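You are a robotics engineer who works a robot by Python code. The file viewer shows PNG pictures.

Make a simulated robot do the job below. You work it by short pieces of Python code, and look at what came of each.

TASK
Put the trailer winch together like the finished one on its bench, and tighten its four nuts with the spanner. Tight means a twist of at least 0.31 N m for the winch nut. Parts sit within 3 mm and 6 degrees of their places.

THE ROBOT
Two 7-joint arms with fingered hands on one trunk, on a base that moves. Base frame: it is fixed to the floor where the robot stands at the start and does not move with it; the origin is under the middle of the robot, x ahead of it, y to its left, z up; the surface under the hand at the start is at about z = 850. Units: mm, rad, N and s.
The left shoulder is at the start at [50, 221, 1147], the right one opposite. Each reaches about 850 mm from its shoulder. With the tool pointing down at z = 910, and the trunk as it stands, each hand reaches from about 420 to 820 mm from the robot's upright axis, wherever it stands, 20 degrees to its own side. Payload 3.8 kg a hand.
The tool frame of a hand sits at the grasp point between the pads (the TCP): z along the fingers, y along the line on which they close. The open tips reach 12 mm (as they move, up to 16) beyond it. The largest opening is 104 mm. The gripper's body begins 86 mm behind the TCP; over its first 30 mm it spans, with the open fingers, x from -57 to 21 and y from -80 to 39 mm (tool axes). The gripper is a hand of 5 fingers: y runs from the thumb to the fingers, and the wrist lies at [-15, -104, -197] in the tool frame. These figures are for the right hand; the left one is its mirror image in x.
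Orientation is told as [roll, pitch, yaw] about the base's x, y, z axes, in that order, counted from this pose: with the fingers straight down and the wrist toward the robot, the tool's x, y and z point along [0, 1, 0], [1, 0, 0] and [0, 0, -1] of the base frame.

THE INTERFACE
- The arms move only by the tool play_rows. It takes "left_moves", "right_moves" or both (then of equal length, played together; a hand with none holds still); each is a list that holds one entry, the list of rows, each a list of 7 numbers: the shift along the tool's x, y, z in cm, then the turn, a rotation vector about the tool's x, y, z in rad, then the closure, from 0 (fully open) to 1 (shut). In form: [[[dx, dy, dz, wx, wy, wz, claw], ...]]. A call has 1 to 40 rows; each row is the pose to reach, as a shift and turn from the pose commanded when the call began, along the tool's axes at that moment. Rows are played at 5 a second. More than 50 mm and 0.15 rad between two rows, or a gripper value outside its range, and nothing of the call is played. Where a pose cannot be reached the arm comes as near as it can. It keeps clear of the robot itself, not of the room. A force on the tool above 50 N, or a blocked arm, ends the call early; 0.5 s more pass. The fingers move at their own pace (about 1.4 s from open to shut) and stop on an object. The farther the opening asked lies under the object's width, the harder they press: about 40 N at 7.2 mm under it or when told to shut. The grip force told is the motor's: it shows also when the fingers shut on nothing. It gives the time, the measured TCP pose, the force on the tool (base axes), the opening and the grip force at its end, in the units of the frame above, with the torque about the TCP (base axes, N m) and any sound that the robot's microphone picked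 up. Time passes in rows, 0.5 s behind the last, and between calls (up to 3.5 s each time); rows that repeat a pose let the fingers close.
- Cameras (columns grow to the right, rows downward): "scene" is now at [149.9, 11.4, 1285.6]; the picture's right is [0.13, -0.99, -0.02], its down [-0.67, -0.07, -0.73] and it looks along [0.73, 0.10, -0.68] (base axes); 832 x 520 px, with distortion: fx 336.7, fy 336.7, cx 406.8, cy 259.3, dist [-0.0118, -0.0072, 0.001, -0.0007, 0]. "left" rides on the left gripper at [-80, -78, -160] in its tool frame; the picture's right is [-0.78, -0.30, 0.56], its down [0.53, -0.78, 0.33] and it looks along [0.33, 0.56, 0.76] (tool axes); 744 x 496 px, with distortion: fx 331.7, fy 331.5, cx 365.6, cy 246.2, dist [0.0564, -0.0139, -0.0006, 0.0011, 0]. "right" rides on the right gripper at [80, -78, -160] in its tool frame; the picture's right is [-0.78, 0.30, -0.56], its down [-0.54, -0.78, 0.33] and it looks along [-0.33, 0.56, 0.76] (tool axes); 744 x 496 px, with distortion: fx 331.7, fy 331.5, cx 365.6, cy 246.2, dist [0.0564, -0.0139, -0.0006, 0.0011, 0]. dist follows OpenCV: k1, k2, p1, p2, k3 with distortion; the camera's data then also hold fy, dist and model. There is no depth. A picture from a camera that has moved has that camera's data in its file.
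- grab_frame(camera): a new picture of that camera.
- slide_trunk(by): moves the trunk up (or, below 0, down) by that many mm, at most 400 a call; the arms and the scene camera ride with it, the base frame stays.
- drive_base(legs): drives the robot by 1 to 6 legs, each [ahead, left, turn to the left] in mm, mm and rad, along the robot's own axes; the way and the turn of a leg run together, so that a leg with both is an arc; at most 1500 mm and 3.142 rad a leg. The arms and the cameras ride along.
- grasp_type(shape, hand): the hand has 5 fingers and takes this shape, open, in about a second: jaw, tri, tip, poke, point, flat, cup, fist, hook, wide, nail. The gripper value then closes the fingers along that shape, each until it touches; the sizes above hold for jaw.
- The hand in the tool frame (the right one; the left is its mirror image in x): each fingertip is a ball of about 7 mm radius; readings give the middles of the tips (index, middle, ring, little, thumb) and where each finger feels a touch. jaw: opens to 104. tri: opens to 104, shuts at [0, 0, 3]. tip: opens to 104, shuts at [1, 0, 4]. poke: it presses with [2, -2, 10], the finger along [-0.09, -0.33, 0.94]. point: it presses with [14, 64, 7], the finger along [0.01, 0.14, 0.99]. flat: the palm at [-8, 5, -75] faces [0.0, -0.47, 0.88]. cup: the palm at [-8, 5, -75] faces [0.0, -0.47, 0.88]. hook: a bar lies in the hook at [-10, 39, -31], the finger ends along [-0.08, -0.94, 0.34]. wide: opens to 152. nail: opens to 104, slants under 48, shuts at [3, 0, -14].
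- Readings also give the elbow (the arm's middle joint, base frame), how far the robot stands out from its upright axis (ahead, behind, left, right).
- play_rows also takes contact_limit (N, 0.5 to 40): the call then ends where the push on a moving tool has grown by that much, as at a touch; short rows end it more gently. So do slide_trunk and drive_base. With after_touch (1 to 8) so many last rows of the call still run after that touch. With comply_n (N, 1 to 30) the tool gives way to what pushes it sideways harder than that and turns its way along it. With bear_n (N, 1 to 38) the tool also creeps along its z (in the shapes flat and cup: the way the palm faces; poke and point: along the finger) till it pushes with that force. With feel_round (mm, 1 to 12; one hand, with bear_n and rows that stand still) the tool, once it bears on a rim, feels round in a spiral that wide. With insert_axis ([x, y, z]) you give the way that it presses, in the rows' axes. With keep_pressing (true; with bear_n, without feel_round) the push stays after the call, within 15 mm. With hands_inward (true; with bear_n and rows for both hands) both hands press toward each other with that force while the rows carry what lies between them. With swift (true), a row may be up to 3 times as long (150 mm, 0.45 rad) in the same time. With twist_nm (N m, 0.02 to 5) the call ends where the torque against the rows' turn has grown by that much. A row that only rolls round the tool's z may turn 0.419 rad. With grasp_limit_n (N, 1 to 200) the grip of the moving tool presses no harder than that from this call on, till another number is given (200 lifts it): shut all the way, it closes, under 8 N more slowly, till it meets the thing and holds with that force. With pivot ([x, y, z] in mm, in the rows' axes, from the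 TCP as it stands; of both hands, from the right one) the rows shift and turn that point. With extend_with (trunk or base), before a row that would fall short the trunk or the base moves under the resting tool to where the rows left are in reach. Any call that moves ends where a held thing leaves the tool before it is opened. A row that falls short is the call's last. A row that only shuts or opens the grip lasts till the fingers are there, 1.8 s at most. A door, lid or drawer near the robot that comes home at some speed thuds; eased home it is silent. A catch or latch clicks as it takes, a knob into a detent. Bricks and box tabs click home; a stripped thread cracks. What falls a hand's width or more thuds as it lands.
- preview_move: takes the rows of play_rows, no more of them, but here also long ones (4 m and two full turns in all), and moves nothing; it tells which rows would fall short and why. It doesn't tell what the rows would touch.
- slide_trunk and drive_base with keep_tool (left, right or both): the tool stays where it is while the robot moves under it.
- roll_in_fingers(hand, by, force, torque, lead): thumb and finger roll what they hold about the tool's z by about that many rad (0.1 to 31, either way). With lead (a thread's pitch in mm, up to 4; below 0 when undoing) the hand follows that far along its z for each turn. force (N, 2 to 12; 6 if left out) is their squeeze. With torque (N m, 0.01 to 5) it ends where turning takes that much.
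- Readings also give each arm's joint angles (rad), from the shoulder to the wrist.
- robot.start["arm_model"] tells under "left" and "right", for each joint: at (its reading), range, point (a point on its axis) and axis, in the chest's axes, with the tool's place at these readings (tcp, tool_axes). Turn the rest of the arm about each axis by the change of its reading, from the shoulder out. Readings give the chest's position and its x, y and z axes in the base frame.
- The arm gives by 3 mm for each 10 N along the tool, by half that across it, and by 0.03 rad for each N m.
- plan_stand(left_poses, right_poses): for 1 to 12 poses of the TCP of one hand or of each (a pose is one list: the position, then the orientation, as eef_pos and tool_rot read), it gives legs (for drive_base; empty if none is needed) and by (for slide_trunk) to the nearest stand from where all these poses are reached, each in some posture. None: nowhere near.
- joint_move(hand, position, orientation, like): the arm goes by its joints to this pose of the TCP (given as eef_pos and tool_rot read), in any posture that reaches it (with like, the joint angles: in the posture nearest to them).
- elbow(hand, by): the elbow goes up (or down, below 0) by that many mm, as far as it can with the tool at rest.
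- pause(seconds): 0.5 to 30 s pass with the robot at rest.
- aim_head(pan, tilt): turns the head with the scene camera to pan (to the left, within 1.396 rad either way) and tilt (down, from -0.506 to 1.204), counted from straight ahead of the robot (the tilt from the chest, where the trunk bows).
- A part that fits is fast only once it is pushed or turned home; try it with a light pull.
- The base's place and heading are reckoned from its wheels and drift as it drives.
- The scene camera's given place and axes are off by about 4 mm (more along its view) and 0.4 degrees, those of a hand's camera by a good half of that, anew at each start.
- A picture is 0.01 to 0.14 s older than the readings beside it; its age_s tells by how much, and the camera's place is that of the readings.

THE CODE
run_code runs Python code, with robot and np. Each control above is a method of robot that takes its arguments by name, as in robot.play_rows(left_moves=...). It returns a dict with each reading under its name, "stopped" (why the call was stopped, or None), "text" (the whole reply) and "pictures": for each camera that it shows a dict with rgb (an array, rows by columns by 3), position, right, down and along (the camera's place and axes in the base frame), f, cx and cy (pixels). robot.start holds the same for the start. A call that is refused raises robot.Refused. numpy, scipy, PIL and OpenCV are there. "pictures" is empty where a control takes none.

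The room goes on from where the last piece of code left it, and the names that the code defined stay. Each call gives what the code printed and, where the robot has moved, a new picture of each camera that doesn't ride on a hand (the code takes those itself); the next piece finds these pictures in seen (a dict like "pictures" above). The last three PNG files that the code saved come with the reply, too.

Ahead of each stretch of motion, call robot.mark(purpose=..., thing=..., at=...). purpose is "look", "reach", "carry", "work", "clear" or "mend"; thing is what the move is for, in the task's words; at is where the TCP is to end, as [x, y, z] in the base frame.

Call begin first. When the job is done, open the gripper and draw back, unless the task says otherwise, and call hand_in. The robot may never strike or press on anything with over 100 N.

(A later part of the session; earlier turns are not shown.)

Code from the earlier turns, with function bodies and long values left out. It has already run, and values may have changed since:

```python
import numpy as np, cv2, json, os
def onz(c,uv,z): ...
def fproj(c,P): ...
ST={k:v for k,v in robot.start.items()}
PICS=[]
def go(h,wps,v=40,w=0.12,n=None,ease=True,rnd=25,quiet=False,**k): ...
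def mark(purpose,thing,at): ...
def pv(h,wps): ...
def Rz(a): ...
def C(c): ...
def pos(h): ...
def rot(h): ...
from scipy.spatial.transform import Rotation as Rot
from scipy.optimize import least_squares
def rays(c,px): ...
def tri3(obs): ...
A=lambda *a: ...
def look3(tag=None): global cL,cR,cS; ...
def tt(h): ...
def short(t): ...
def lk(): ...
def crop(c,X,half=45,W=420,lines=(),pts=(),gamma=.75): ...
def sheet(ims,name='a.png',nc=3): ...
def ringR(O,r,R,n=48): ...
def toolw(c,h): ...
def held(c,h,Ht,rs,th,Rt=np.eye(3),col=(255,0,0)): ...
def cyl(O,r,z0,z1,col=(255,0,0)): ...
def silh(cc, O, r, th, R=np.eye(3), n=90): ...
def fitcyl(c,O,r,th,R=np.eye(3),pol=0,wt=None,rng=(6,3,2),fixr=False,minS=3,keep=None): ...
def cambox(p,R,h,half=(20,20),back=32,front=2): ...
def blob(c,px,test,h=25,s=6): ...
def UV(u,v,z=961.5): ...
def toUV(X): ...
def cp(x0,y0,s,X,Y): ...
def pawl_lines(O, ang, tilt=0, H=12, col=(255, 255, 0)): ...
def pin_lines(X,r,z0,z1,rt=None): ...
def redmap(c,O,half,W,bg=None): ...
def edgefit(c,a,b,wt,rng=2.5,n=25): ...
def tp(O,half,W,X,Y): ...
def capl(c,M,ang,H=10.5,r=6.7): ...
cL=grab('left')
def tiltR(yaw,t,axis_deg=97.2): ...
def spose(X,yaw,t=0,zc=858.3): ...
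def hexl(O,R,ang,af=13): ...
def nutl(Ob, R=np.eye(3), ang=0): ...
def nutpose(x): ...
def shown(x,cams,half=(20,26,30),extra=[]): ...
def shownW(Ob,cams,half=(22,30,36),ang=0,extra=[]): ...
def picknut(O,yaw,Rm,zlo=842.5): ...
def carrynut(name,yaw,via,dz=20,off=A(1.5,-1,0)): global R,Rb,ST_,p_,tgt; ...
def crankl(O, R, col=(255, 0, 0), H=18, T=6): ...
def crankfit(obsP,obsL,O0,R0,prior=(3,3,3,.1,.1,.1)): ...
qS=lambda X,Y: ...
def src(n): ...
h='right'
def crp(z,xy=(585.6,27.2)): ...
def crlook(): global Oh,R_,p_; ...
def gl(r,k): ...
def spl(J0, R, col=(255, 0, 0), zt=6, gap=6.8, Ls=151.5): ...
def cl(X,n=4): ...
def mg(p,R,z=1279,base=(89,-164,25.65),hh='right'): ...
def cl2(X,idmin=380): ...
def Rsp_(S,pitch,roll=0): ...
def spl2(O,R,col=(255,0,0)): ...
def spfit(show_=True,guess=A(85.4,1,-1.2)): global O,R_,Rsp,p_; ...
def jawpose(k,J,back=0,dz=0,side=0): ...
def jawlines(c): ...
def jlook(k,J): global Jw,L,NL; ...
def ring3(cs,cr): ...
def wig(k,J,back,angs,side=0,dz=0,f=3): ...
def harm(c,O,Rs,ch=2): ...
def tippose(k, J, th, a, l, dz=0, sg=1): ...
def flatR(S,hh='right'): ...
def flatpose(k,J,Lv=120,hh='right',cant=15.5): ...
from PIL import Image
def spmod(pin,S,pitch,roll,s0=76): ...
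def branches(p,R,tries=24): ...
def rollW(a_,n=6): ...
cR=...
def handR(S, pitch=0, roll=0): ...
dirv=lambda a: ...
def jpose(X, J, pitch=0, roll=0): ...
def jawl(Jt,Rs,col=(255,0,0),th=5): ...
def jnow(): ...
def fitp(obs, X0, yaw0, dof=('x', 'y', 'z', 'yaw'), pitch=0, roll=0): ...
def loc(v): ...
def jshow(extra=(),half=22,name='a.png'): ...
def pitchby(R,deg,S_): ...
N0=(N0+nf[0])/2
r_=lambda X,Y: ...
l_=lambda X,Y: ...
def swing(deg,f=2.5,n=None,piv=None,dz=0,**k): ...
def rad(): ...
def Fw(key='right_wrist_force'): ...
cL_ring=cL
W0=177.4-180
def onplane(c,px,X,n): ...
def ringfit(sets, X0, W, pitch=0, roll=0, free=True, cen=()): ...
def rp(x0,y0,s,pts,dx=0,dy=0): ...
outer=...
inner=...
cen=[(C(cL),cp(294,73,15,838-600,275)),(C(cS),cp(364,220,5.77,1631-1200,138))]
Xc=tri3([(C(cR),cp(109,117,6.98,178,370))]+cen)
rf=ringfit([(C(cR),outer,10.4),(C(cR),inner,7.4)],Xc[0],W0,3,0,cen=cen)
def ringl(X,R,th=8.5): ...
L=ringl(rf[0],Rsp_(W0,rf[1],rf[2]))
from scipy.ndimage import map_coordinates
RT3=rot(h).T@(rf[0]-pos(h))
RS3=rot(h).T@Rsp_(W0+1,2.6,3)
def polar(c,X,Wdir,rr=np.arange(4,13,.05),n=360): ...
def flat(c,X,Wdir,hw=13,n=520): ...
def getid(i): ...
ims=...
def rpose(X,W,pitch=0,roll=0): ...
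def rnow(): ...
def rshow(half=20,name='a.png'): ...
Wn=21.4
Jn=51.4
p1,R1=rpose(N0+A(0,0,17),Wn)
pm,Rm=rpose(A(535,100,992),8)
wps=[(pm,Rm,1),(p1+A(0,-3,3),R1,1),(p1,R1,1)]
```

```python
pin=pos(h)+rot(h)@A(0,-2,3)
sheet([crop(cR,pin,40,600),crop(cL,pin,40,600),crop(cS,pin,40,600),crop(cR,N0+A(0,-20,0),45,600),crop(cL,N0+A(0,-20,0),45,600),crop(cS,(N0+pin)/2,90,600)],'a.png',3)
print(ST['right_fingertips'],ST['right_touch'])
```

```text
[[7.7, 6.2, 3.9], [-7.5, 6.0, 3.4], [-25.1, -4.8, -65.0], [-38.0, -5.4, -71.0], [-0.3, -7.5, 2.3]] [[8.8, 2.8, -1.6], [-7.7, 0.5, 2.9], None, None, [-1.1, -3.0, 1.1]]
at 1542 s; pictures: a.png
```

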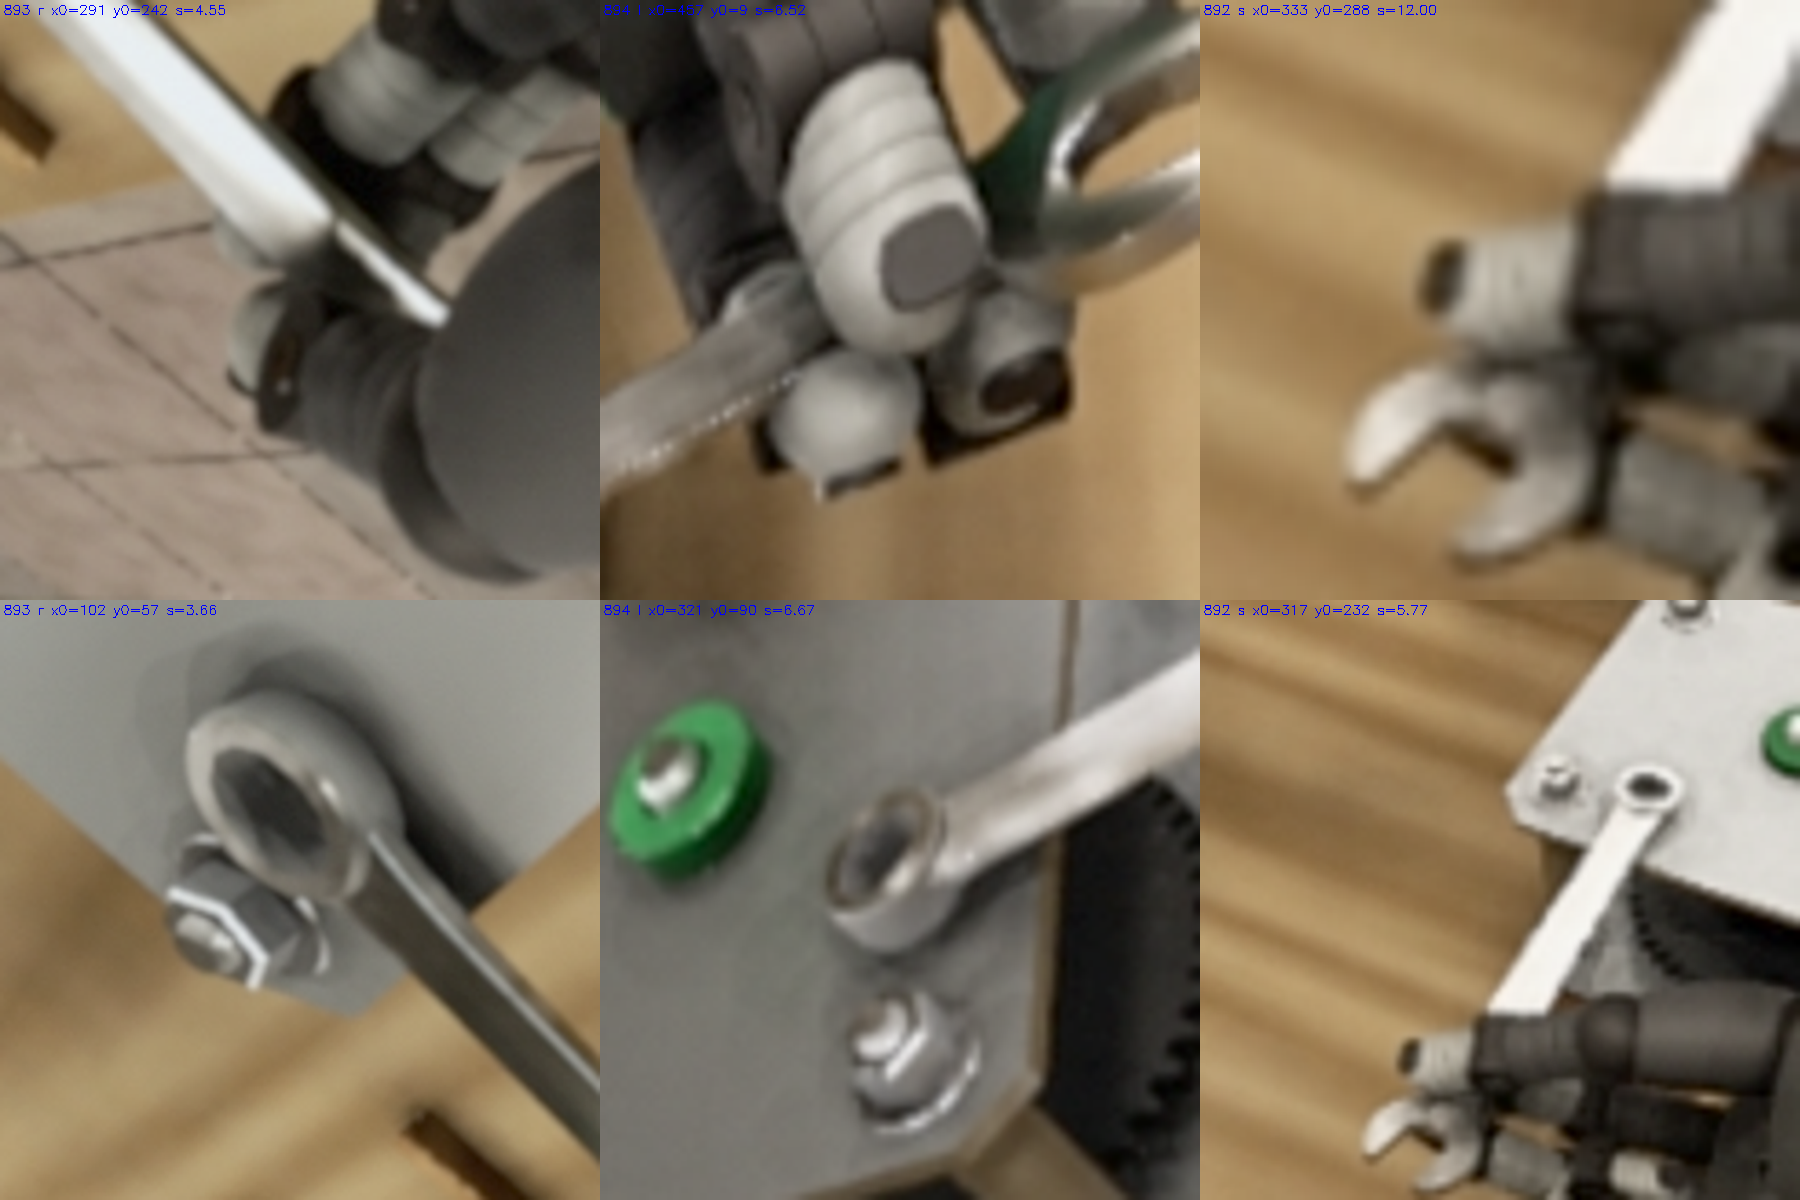

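```python
Xr=tri3([(C(cR),cp(102,57,3.66,272,208)),(C(cL),cp(321,90,6.67,880-600,255)),(C(cS),cp(317,232,5.77,1648-1200,186))]); print(Xr,rot(h).T@(Xr[0]-pos(h)))
# throat apex of the open end
Xa=tri3([(C(cL),cp(457,9,6.52,1062-600,180)),(C(cS),cp(333,288,12,1505-1200,425))]); print(Xa,rot(h).T@(Xa[0]-pos(h)))
d=Xa[0]-Xr[0]; print(np.linalg.norm(d),np.degrees(np.arctan2(-d[1],-d[0])))
for S_ in (190,191.5):
    pass
R3=Rsp_(np.degrees(np.arctan2(d[1],d[0])),np.degrees(np.arcsin((d[2]+2)/np.linalg.norm(d))),-8); L=spl2(Xr[0],R3)
sheet([crop(cR,pin+rot(h)@A(30,0,0),70,600,L),crop(cL,pin+rot(h)@A(30,0,0),70,600,L),crop(cS,(N0+pin)/2,90,600,L)],'a.png',3)
print(rot(h).T@(Xr[0]+R3@A(129,0,-5)-pos(h)))
```

```text
(array([530.42, 126.51, 971.66]), [1.3, 1.2, 0.7]) [124.26  18.57 -24.53]
(array([388.83,  98.82, 982.11]), [0.1, 0.1]) [-17.05  -2.32  -1.78]
144.64949226754922 11.06713559920609
[-2.13  3.02 -3.34]
at 1542 s; pictures: a.png
```

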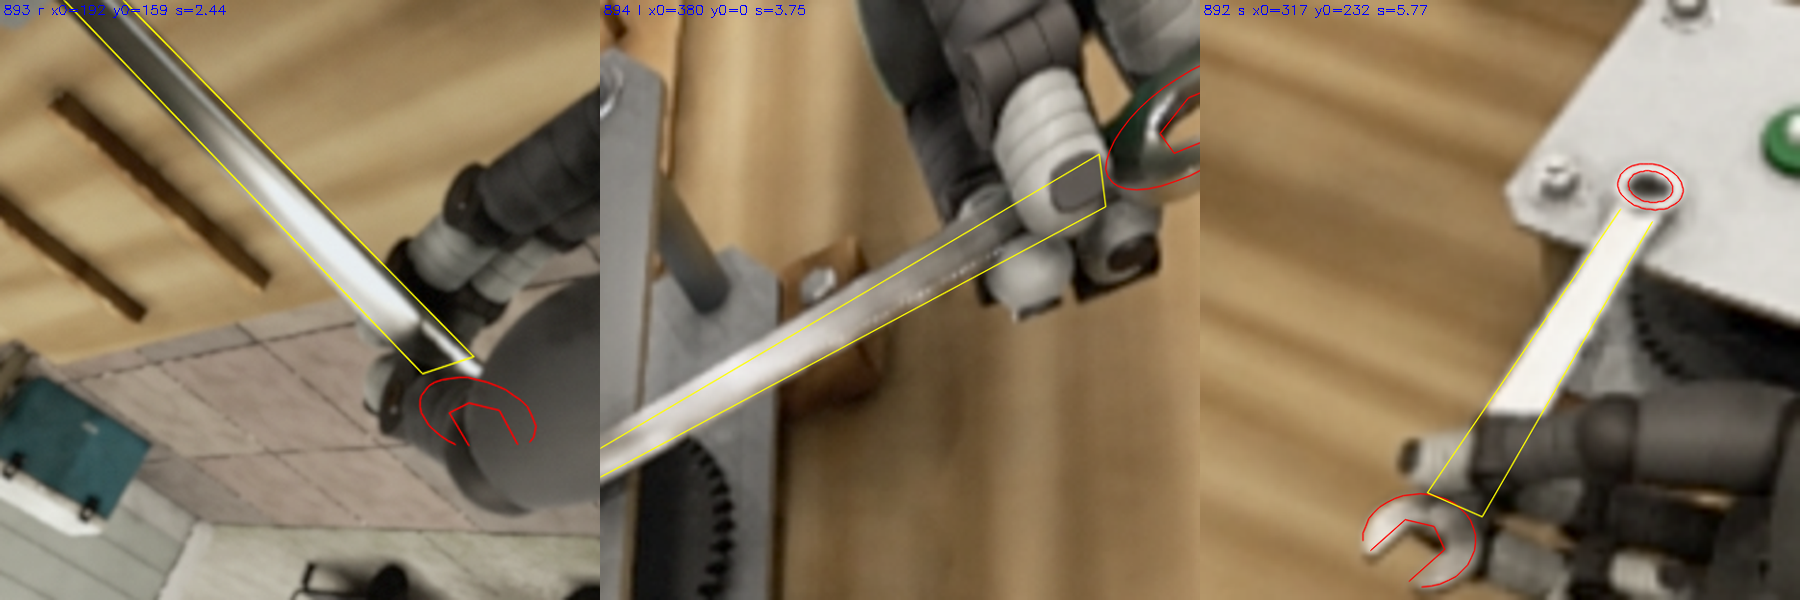

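```python
print(toUV(Xr[0]))
Pn=UV(-100.5,46,963.5); Rn=handR(7,0)
pn=Pn-Rn@A(0,0.5,-3.5)
p=pos(h); R=rot(h)
pm=(p+pn)/2; pm[2]=970
print(p,pn,short(pv(h,[(pm,handR(12,2)),(pn,Rn)])))
mark('mend','spanner',pn)
r=go(h,[(pm,handR(13,2),1),(pn,Rn,1)],v=8,w=0.04,rnd=10,contact_limit=3)
f=ST['right_fingertips']; print(tt(h),f[0],f[1],f[4],pos(h))
look3()
Oe=UV(25.6,23.8,971); R3=Rsp_(177,-1.5,0); L=spl2(Oe,R3)
sheet([crop(cR,Oe+R3@A(76,0,0),95,600,L),crop(cL,Oe+R3@A(76,0,0),95,600,L),crop(cS,Oe+R3@A(76,0,0),95,600,L)],'a.png',3)
```

```text
[ -47.95 -971.66   26.87]
[404.33 106.41 980.8 ] [476.28 105.53 918.  ] every row is in reach
right t 1546.5 pos [477.2, 112.7, 934.9] rot [92.  88.7 11.3] F [-1.9, -0.5, 2.2] T [-0.01, -0.07, 0.01] w 0.4 g 10.6 stopped stopped in row 13 (right hand): the force on the tool changed by as much as was asked; the commanded pose now lies on the row's line, as far along as the tool got
   | right_touch: [[3.8, -3.7, 1.0], [-10.1, 4.1, 3.7], -, -, [-1.2, -6.2, 1.1]]
   | right joints allow a turn about the tool's z of: [6.283, -0.698]
   | stopped in row 13 (right hand): the force on the tool changed by as much as was asked; the commanded pose now lies on the row's line, as far along as the tool got
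[3.8, -3.7, 1.0] [-10.1, 4.1, 3.7] [-1.2, -6.2, 1.1] [7.2, 1.1, 2.7] [-8.4, 8.3, 3.6] [-3.2, -9.9, 2.9] [462.99 103.47 934.9 ]
at 1547 s; pictures: scene, a.png
```

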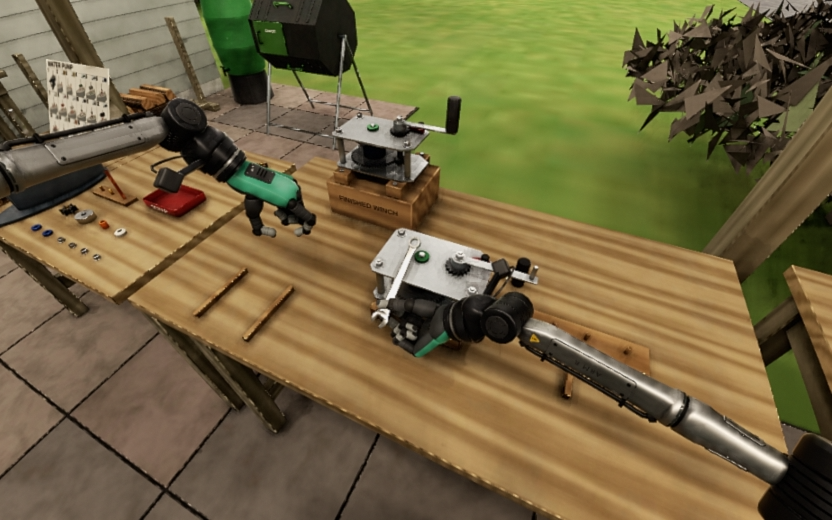

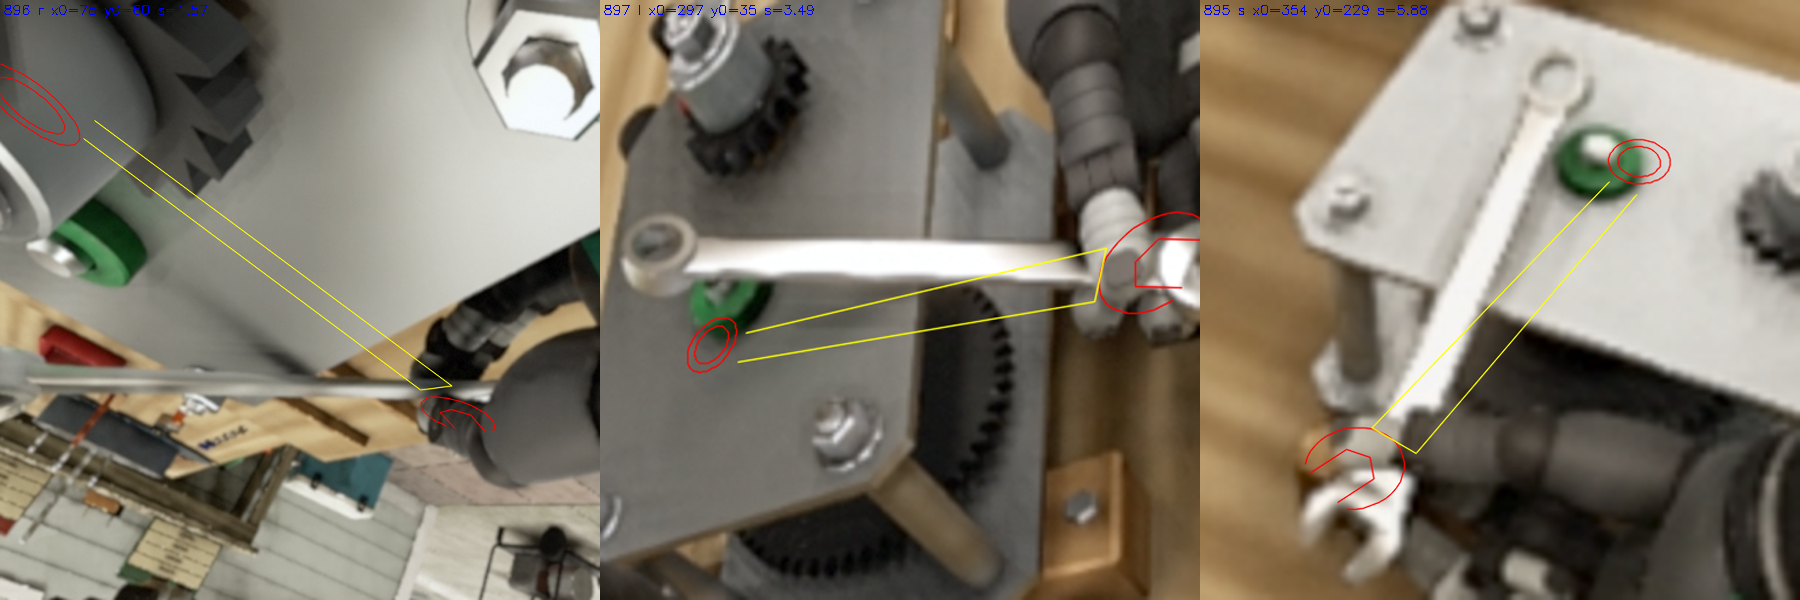

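```python
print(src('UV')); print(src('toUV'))
def UV(u,v,z): 
    a=np.radians(7.2); return np.array([577.1+u*np.cos(a)-v*np.sin(a),97.5+u*np.sin(a)+v*np.cos(a),z])
def toUV(X):
    a=np.radians(7.2); x,y=X[0]-577.1,X[1]-97.5; return np.round(np.array([x*np.cos(a)+y*np.sin(a),-x*np.sin(a)+y*np.cos(a),X[2]]),1)
print(UV(-42,-20,961.5))
Xr=tri3([(C(cL),cp(297,35,3.49,655-600,243)),(C(cS),cp(354,229,5.88,1555-1200,75))]); print(Xr,toUV(Xr[0]),rot(h).T@(Xr[0]-pos(h)))
Xa=tri3([(C(cL),cp(297,35,3.49,1160-600,265)),(C(cS),cp(354,229,5.88,1355-1200,503))]); print(Xa,toUV(Xa[0]),rot(h).T@(Xa[0]-pos(h)))
d=Xa[0]-Xr[0]; print(np.linalg.norm(d),np.degrees(np.arctan2(-d[1],-d[0])),toUV(pos(h)))
print(C(cR)['position'])
Image.fromarray(cR['rgb']).save('r.png')
```

```text
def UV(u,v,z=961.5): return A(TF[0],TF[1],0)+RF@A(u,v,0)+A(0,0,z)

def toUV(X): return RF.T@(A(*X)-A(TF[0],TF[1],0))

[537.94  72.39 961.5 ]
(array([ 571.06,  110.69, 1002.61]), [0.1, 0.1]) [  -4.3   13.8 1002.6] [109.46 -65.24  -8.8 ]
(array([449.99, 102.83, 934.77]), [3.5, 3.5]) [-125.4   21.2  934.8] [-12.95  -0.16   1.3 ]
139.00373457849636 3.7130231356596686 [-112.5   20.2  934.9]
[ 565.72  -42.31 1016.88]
at 1547 s; pictures: r.png
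```

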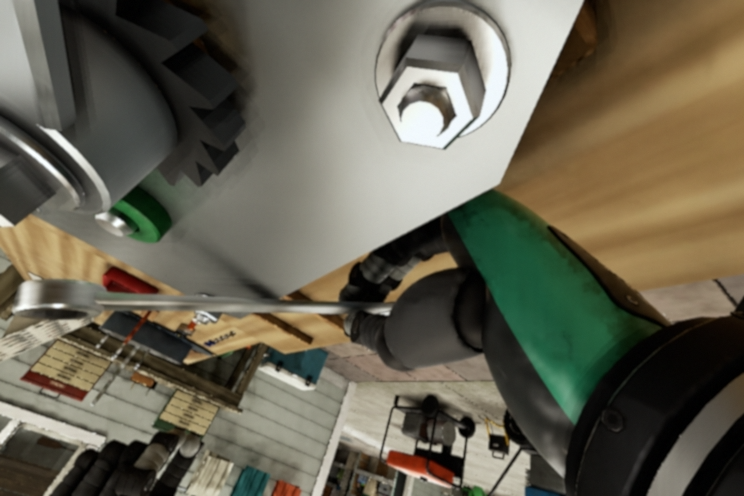

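```python
p=pos(h); R=rot(h); u0=toUV(p)
t=UV(u0[0]+3,u0[1]+19,952); print(p,t)
assert 945<t[2]<970
r=go(h,[(t,handR(7,2),1)],v=5,w=0.04,contact_limit=4)
f=ST['right_fingertips']; print(tt(h),f[0],f[1],f[4],toUV(pos(h)))
look3()
Xm=UV(-40,35,975)
sheet([crop(cR,Xm,95,600),crop(cL,Xm,95,600),crop(cS,Xm,95,600)],'a.png',3)
```

```text
[462.99 103.47 934.9 ] [463.55 122.67 952.  ]
right t 1548.6 pos [477.8, 133.8, 951.3] rot [77.5 88.7 -4.6] F [0.7, 1.0, 1.5] T [-0.04, -0.09, 0.02] w 0.9 g 11.2 stopped None
   | right_touch: [[5.8, -2.8, -4.1], [-8.3, 1.3, 3.0], -, -, [2.6, -4.7, -4.0]]
   | right joints allow a turn about the tool's z of: [5.76, -0.524]
[5.8, -2.8, -4.1] [-8.3, 1.3, 3.0] [2.6, -4.7, -4.0] [7.7, -1.0, 1.8] [-7.8, 6.1, 3.1] [3.5, -8.0, 0.8] [-108.9   41.   951.3]
at 1549 s; pictures: scene, a.png
```

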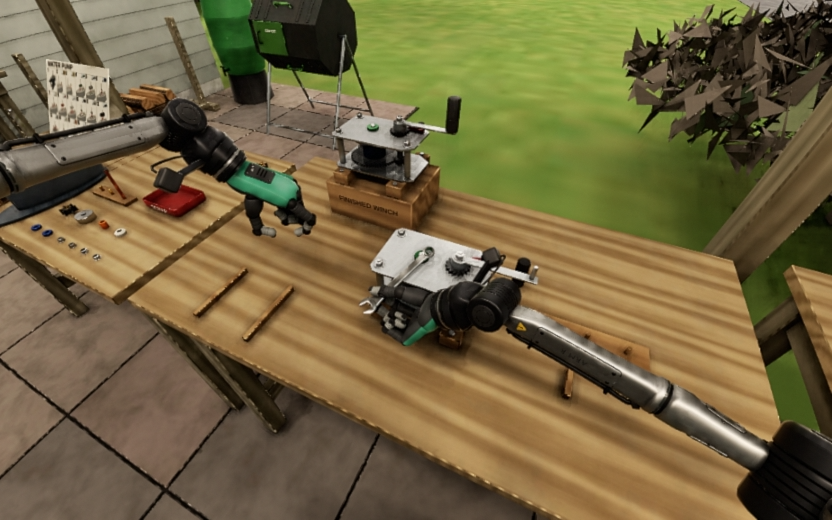

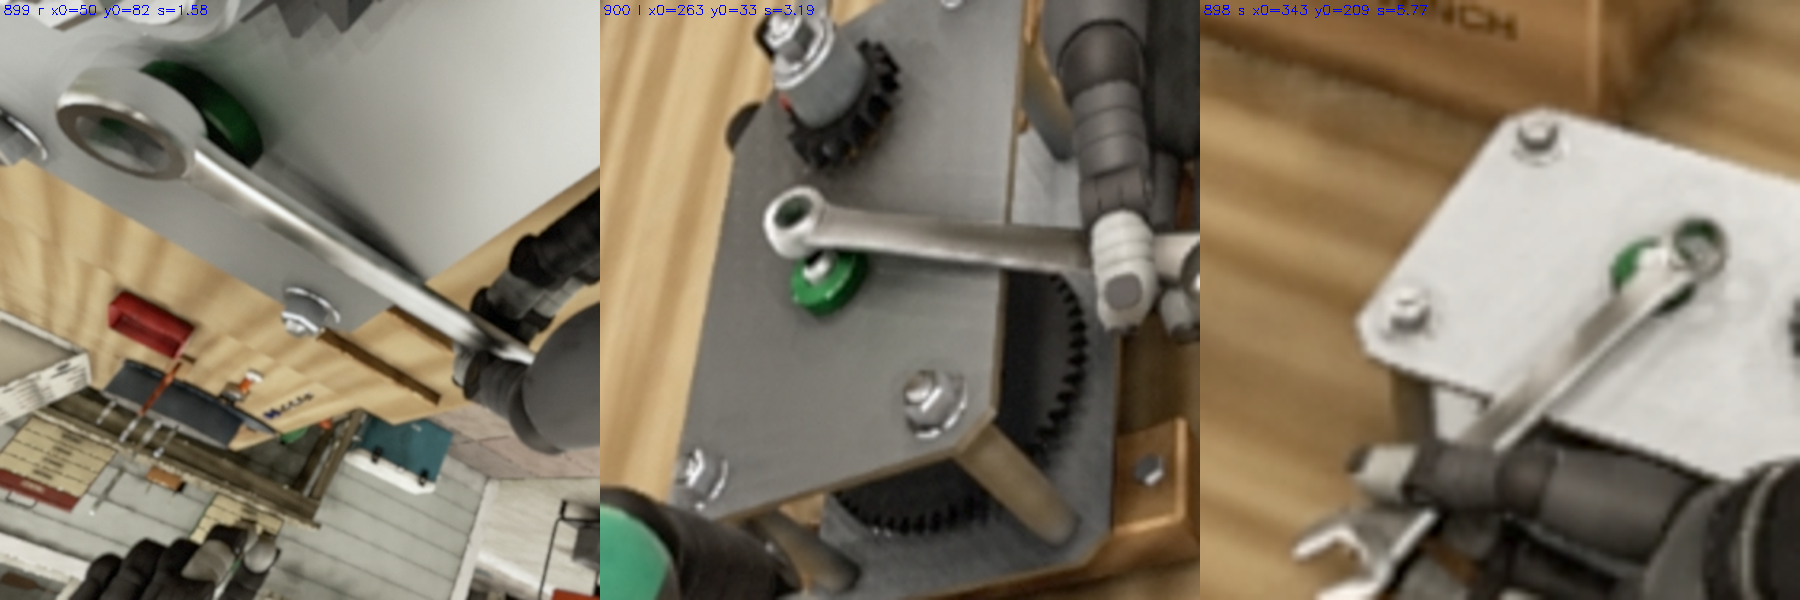

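```python
p=pos(h); u0=toUV(p)
t=UV(u0[0]+1,u0[1]-26,950.5); print(p,t)
r=go(h,[(t,rot(h),1)],v=5,w=0.04,contact_limit=4)
f=ST['right_fingertips']; print(tt(h),f[0],f[1],f[4],toUV(pos(h)))
look3()
Xm=UV(-50,25,975)
sheet([crop(cR,Xm,95,600),crop(cL,Xm,95,600),crop(cS,Xm,95,600)],'a.png',3)
```

```text
[463.89 124.56 951.3 ] [468.17  98.86 950.5 ]
right t 1550.4 pos [483.6, 108.0, 950.0] rot [87.4 88.4  5.2] F [0.4, 0.4, -0.3] T [-0.01, -0.01, 0.0] w 0.2 g 10.9 stopped None
   | right_touch: [[6.8, 15.7, -44.0], -, -, -, -]
   | right joints allow a turn about the tool's z of: [5.934, -0.698]
[6.8, 15.7, -44.0] None None [8.4, 0.3, 1.2] [-8.5, 3.0, 2.9] [1.1, -3.2, 0.6] [-106.8   14.7  950. ]
at 1550 s; pictures: scene, a.png
```

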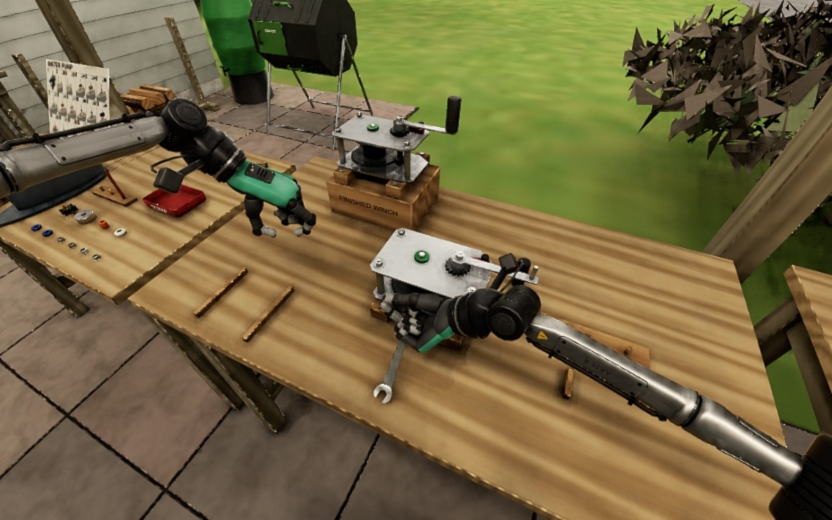

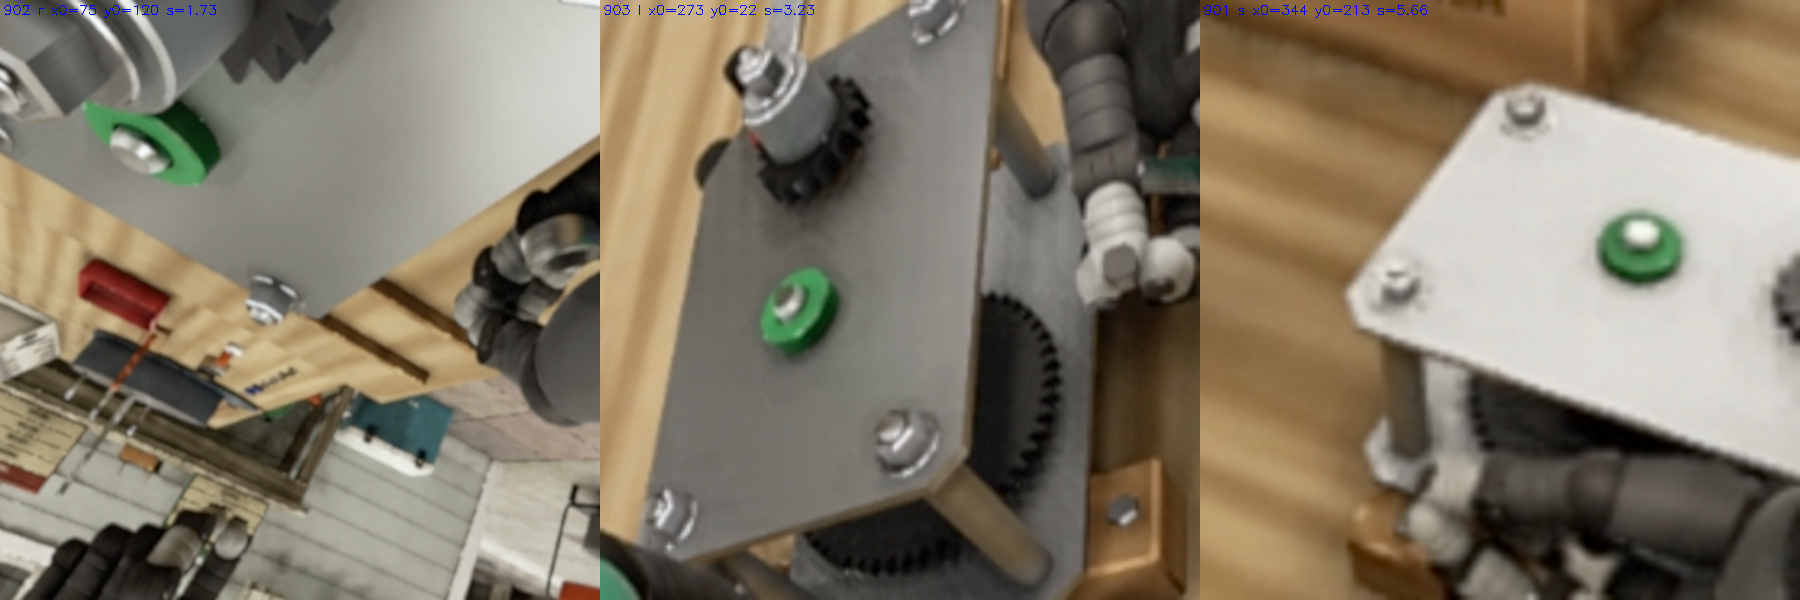

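```python
Xj=onz(C(cS),(383,393),853); print(Xj)
Xm=(Xj+pos(h))/2
sheet([crop(cR,pos(h)+rot(h)@A(0,10,-35),50,600),crop(cL,Xm+A(0,-10,0),110,600),crop(cS,Xm,110,600)],'a.png',3)
Image.fromarray(cL['rgb']).save('l.png')
print([onz(C(cS),q,850) for q in ((300,401),(420,463),(130,302))])
print(pos(h),rot(h))
```

```text
[363.27  43.37 853.  ]
[array([280.49, 153.11, 850.  ]), array([307.06, -61.39, 850.  ]), array([240.32, 607.86, 850.  ])]
[469.32  98.68 950.  ] [[ 0.99  0.03 -0.12]
 [ 0.12  0.    0.99]
 [ 0.03 -1.   -0.  ]]
at 1550 s; pictures: a.png, l.png
```

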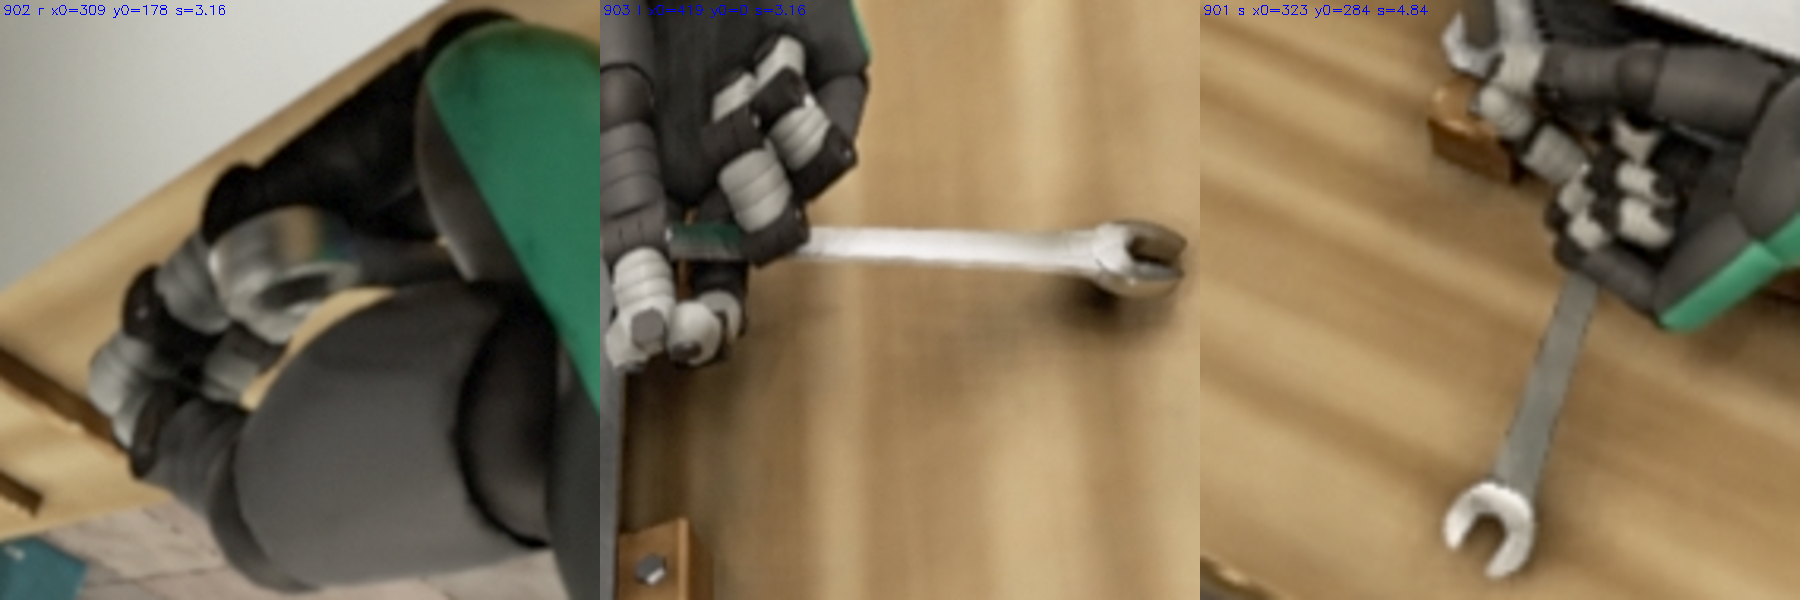

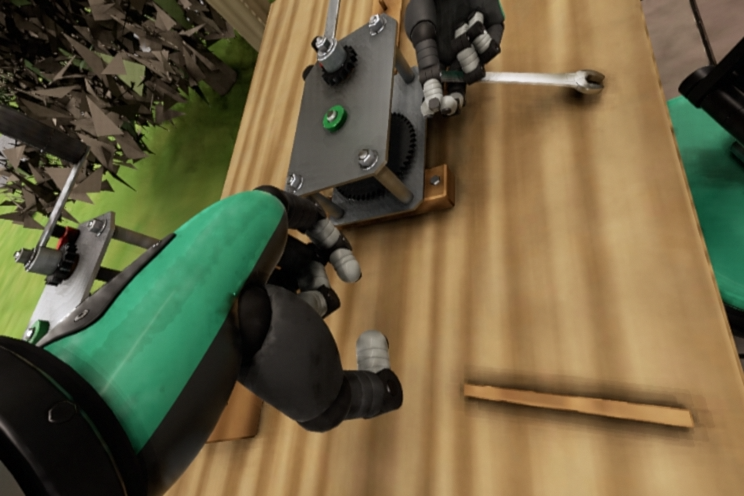

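```python
p=pos(h); R=rot(h); rp_=A(0,17,-42); Pr=p+R@rp_; print(Pr)
axx=dirv(7)
def tip(th,dv,z,du=0):
    Rn=Rot.from_rotvec(-np.radians(th)*axx).as_matrix()@R
    X=Pr+dv*dirv(97)+du*axx; X[2]=z
    return X-Rn@rp_,Rn
WS=[tip(12,-2,914,-3)+(0.8,),tip(36,-6,901,-5)+(0.66,),tip(58,-20,912,-6)+(0.62,),tip(62,-55,935,-10)+(0.62,)]
for a,b,c in WS: print(np.round(a),'tip',np.round(a+b@A(9,26,4)),'knuckle',np.round(a+b@A(-20,45,-45)),'cam',np.round(a+b@A(80,-78,-160)),mg(a,b))
print(pv(h,[(a,b) for a,b,c in WS]))
```

```text
[474.88  57.02 933.06]
[466.  99. 922.] tip [476.  99. 896.] knuckle [454.  44. 887.] cam [ 560.  -30. 1034.] (0.75, 3)
[465.  94. 890.] tip [476.  83. 867.] knuckle [454.  29. 880.] cam [ 552.   22. 1049.] (0.79, 4)
[466.  73. 885.] tip [479.  54. 868.] knuckle [455.   8. 899.] cam [ 546.   66. 1064.] (0.59, 1)
[467.  36. 906.] tip [479.  16. 890.] knuckle [456. -28. 924.] cam [ 545.   41. 1085.] (0.58, 5)
every row is in reach
at 1550 s; pictures: scene
```

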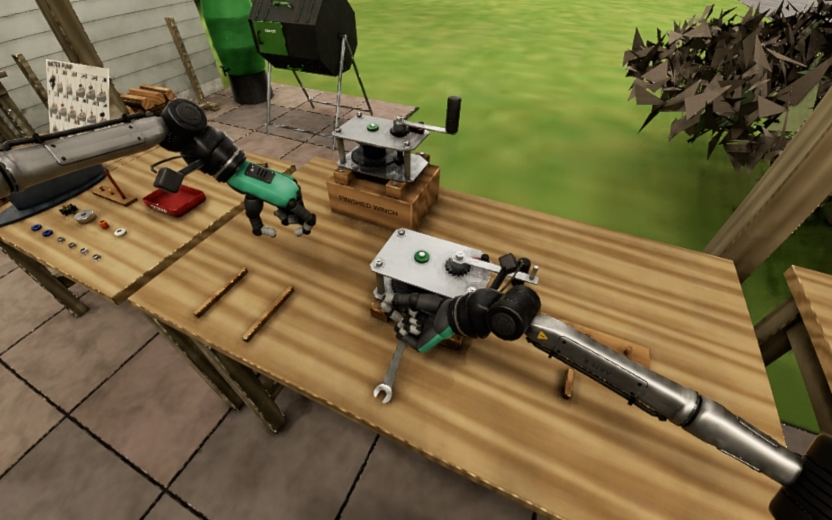

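```python
mark('mend','spanner',WS[2][0])
r=go(h,WS[:3],v=8,w=0.07,rnd=5,contact_limit=5)
print(ST['right_touch'],pos(h))
look3()
Xm=A(430,50,870)
sheet([crop(cR,pos(h),60,600),crop(cL,Xm,110,600),crop(cS,Xm,110,600)],'a.png',3)
```

```text
right t 1554.8 pos [480.7, 81.7, 885.4] rot [  0.9  32.3 -80.8] F [0.7, 0.0, -0.9] T [0.04, -0.01, 0.0] w 38.4 g 0.0 stopped None
   | right joints allow a turn about the tool's z of: [3.84, -1.396]
[[6.8, 15.7, -44.0], None, None, None, None] [466.05  72.42 885.4 ]
at 1555 s; pictures: scene, a.png
```

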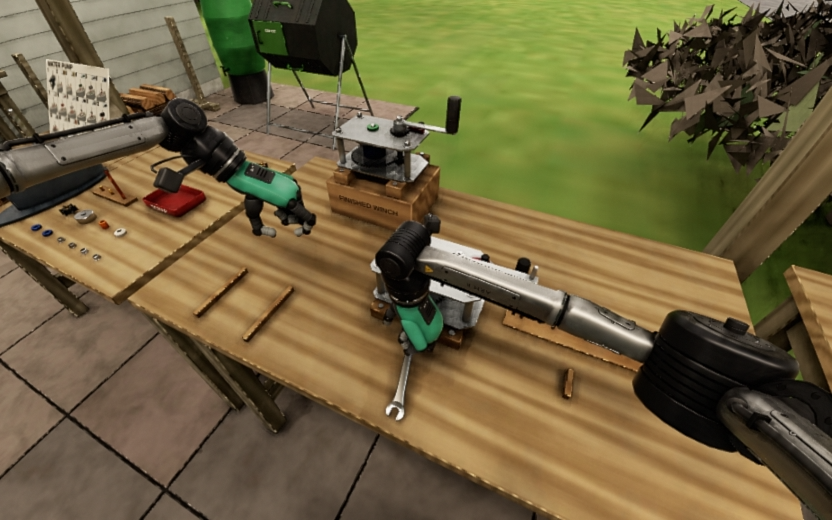

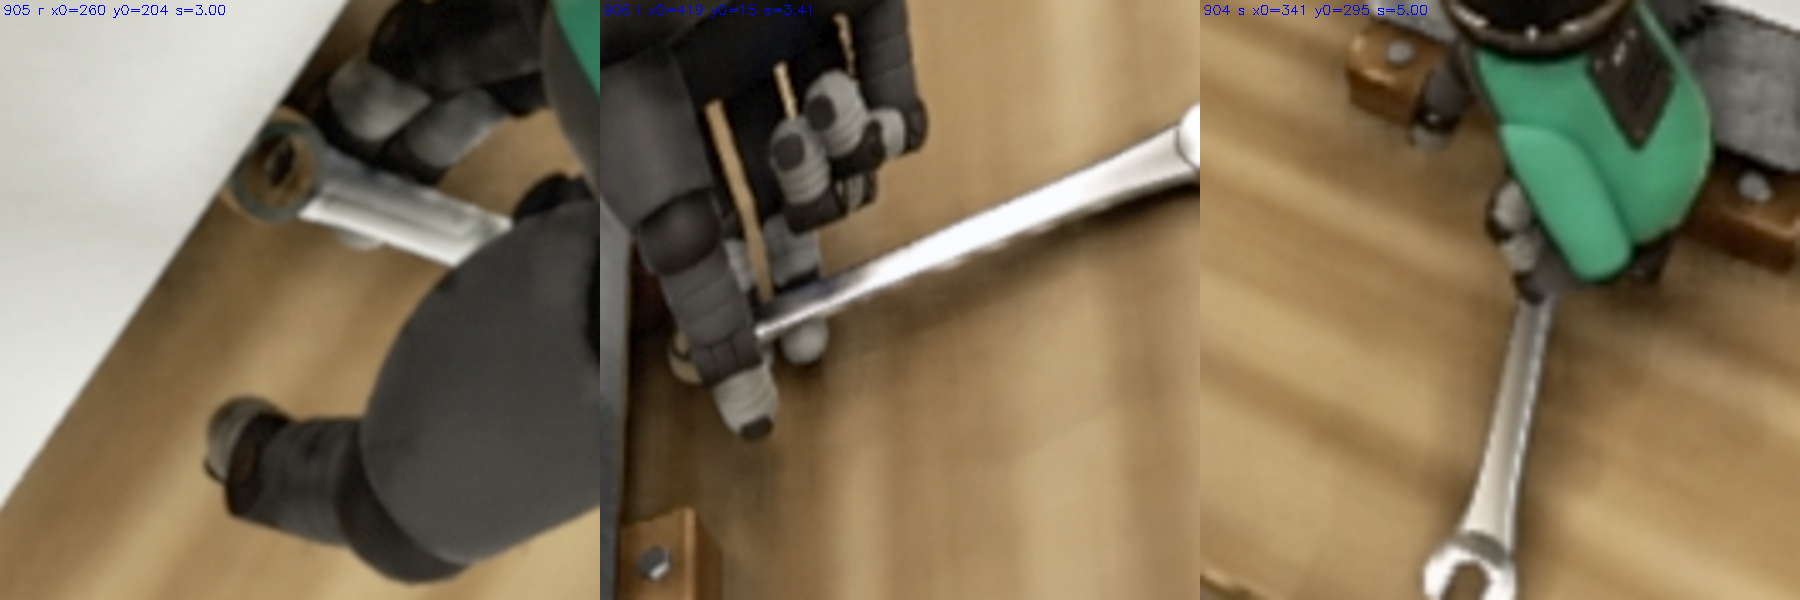

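```python
p=pos(h); R=rot(h); f0=ST['right_fingertips'][0]; T0=p+R@A(0,f0[1],f0[2]); print(T0)
def tip2(dth,yy,T):
    Rn=Rot.from_rotvec(-np.radians(dth)*axx).as_matrix()@R
    return T-Rn@A(0,yy,4),Rn
WS=[tip2(14,30,T0+A(0,-2,-4))+(0.56,),tip2(20,30,T0+A(1,-12,-4))+(0.56,)]
for a,b,c in WS: print(np.round(a),'thumb',np.round(a+b@A(0,-30,4)),'cam',np.round(a+b@A(80,-78,-160)),mg(a,b))
t=pv(h,[(a,b) for a,b,c in WS]); print(t)
if t.startswith('every'):
    r=go(h,WS,v=5,w=0.06,rnd=2,contact_limit=5)
look3()
Xm=A(425,40,860)
sheet([crop(cR,pos(h),60,600),crop(cL,Xm,110,600),crop(cS,Xm,110,600)],'a.png',3)
```

```text
[469.14  51.89 867.53]
[465.  77. 877.] thumb [461. 106. 882.] cam [ 539.  111. 1054.] (0.36, 1)
[466.  68. 874.] thumb [462.  98. 876.] cam [ 538.  121. 1047.] (0.3, 1)
every row is in reach
right t 1556.9 pos [479.8, 75.7, 873.6] rot [  0.6  12.  -80.5] F [0.3, 0.6, 0.5] T [-0.02, -0.05, 0.03] w 45.6 g 0.1 stopped None
   | right joints allow a turn about the tool's z of: [3.665, -3.84]
at 1557 s; pictures: scene, a.png
```

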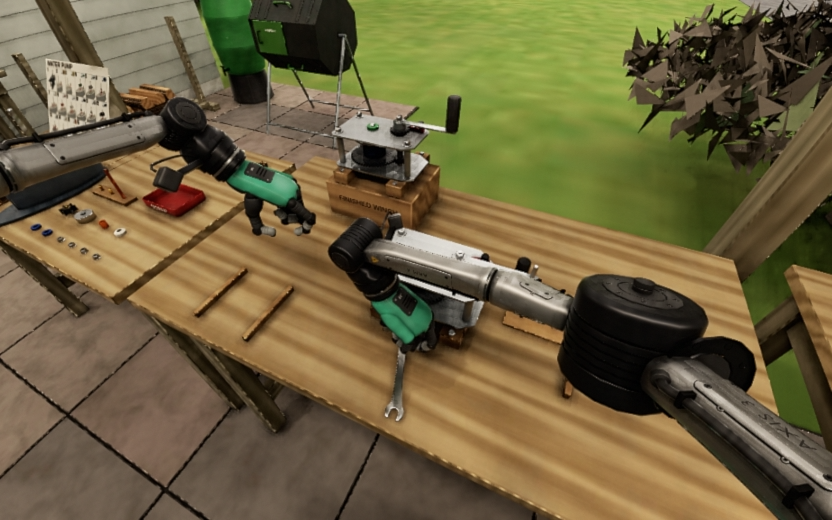

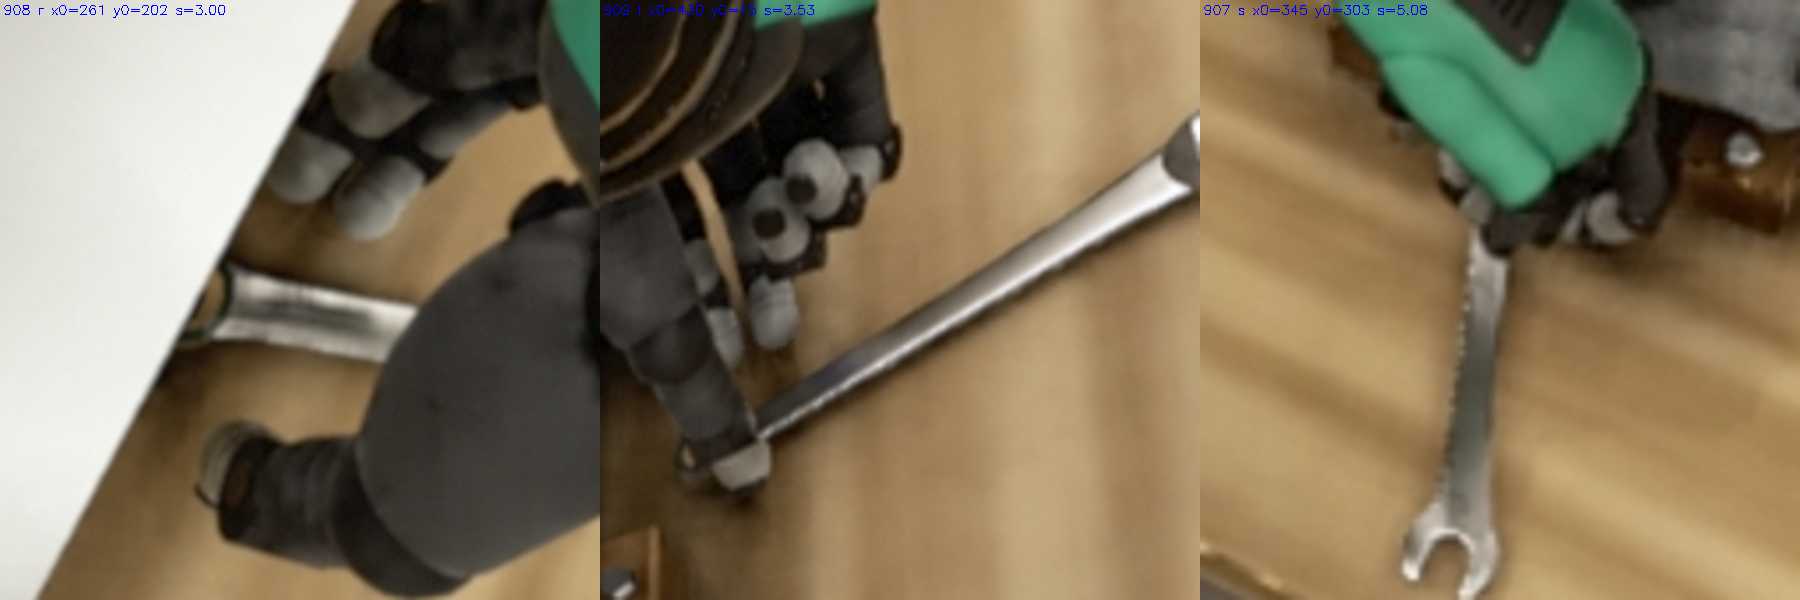

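```python
a=onz(C(cL),cp(420,15,3.53,700-600,462),859); b=onz(C(cS),cp(345,303,5.08,1448-1200,565),856); print(a,b,np.linalg.norm(a-b))
S0=np.degrees(np.arctan2(*(b-a)[1::-1]))+1; O=a.copy(); Rsp=Rsp_(S0,0,0); print(S0)
L=spl2(O,Rsp)
sheet([crop(cR,O+Rsp@A(30,0,0),60,600,L),crop(cL,O+Rsp@A(76,0,0),110,600,L),crop(cS,O+Rsp@A(76,0,0),110,600,L)],'a.png',3)
G=O+Rsp@A(77.5,0,0); G[2]=857.4
for t_ in (0,-7,7):
    Rg=tiltR(S0+90,t_,S0+90); tg=G-Rg@A(3,-1,-14.4); print(t_,np.round(Rg[:,2],2),np.round(tg),mg(tg,Rg),pv(h,[(tg+A(0,0,60),Rg),(tg,Rg)]))
print(np.round(ST['right_joint angles'],2))
```

```text
[494.98  78.76 859.  ] [342.83   8.81 856.  ] 167.48238181546665
-154.3101713252215
0 [ 0.  0. -1.] [423.  43. 843.] (0.2, 1) every row is in reach
-7 [-0.11 -0.05 -0.99] [421.  42. 843.] (0.18, 1) every row is in reach
7 [ 0.11  0.05 -0.99] [424.  44. 843.] (0.22, 1) every row is in reach
[ 1.17 -0.08 -1.52  1.03 -2.06  1.85 -0.14]
at 1557 s; pictures: scene, a.png
```

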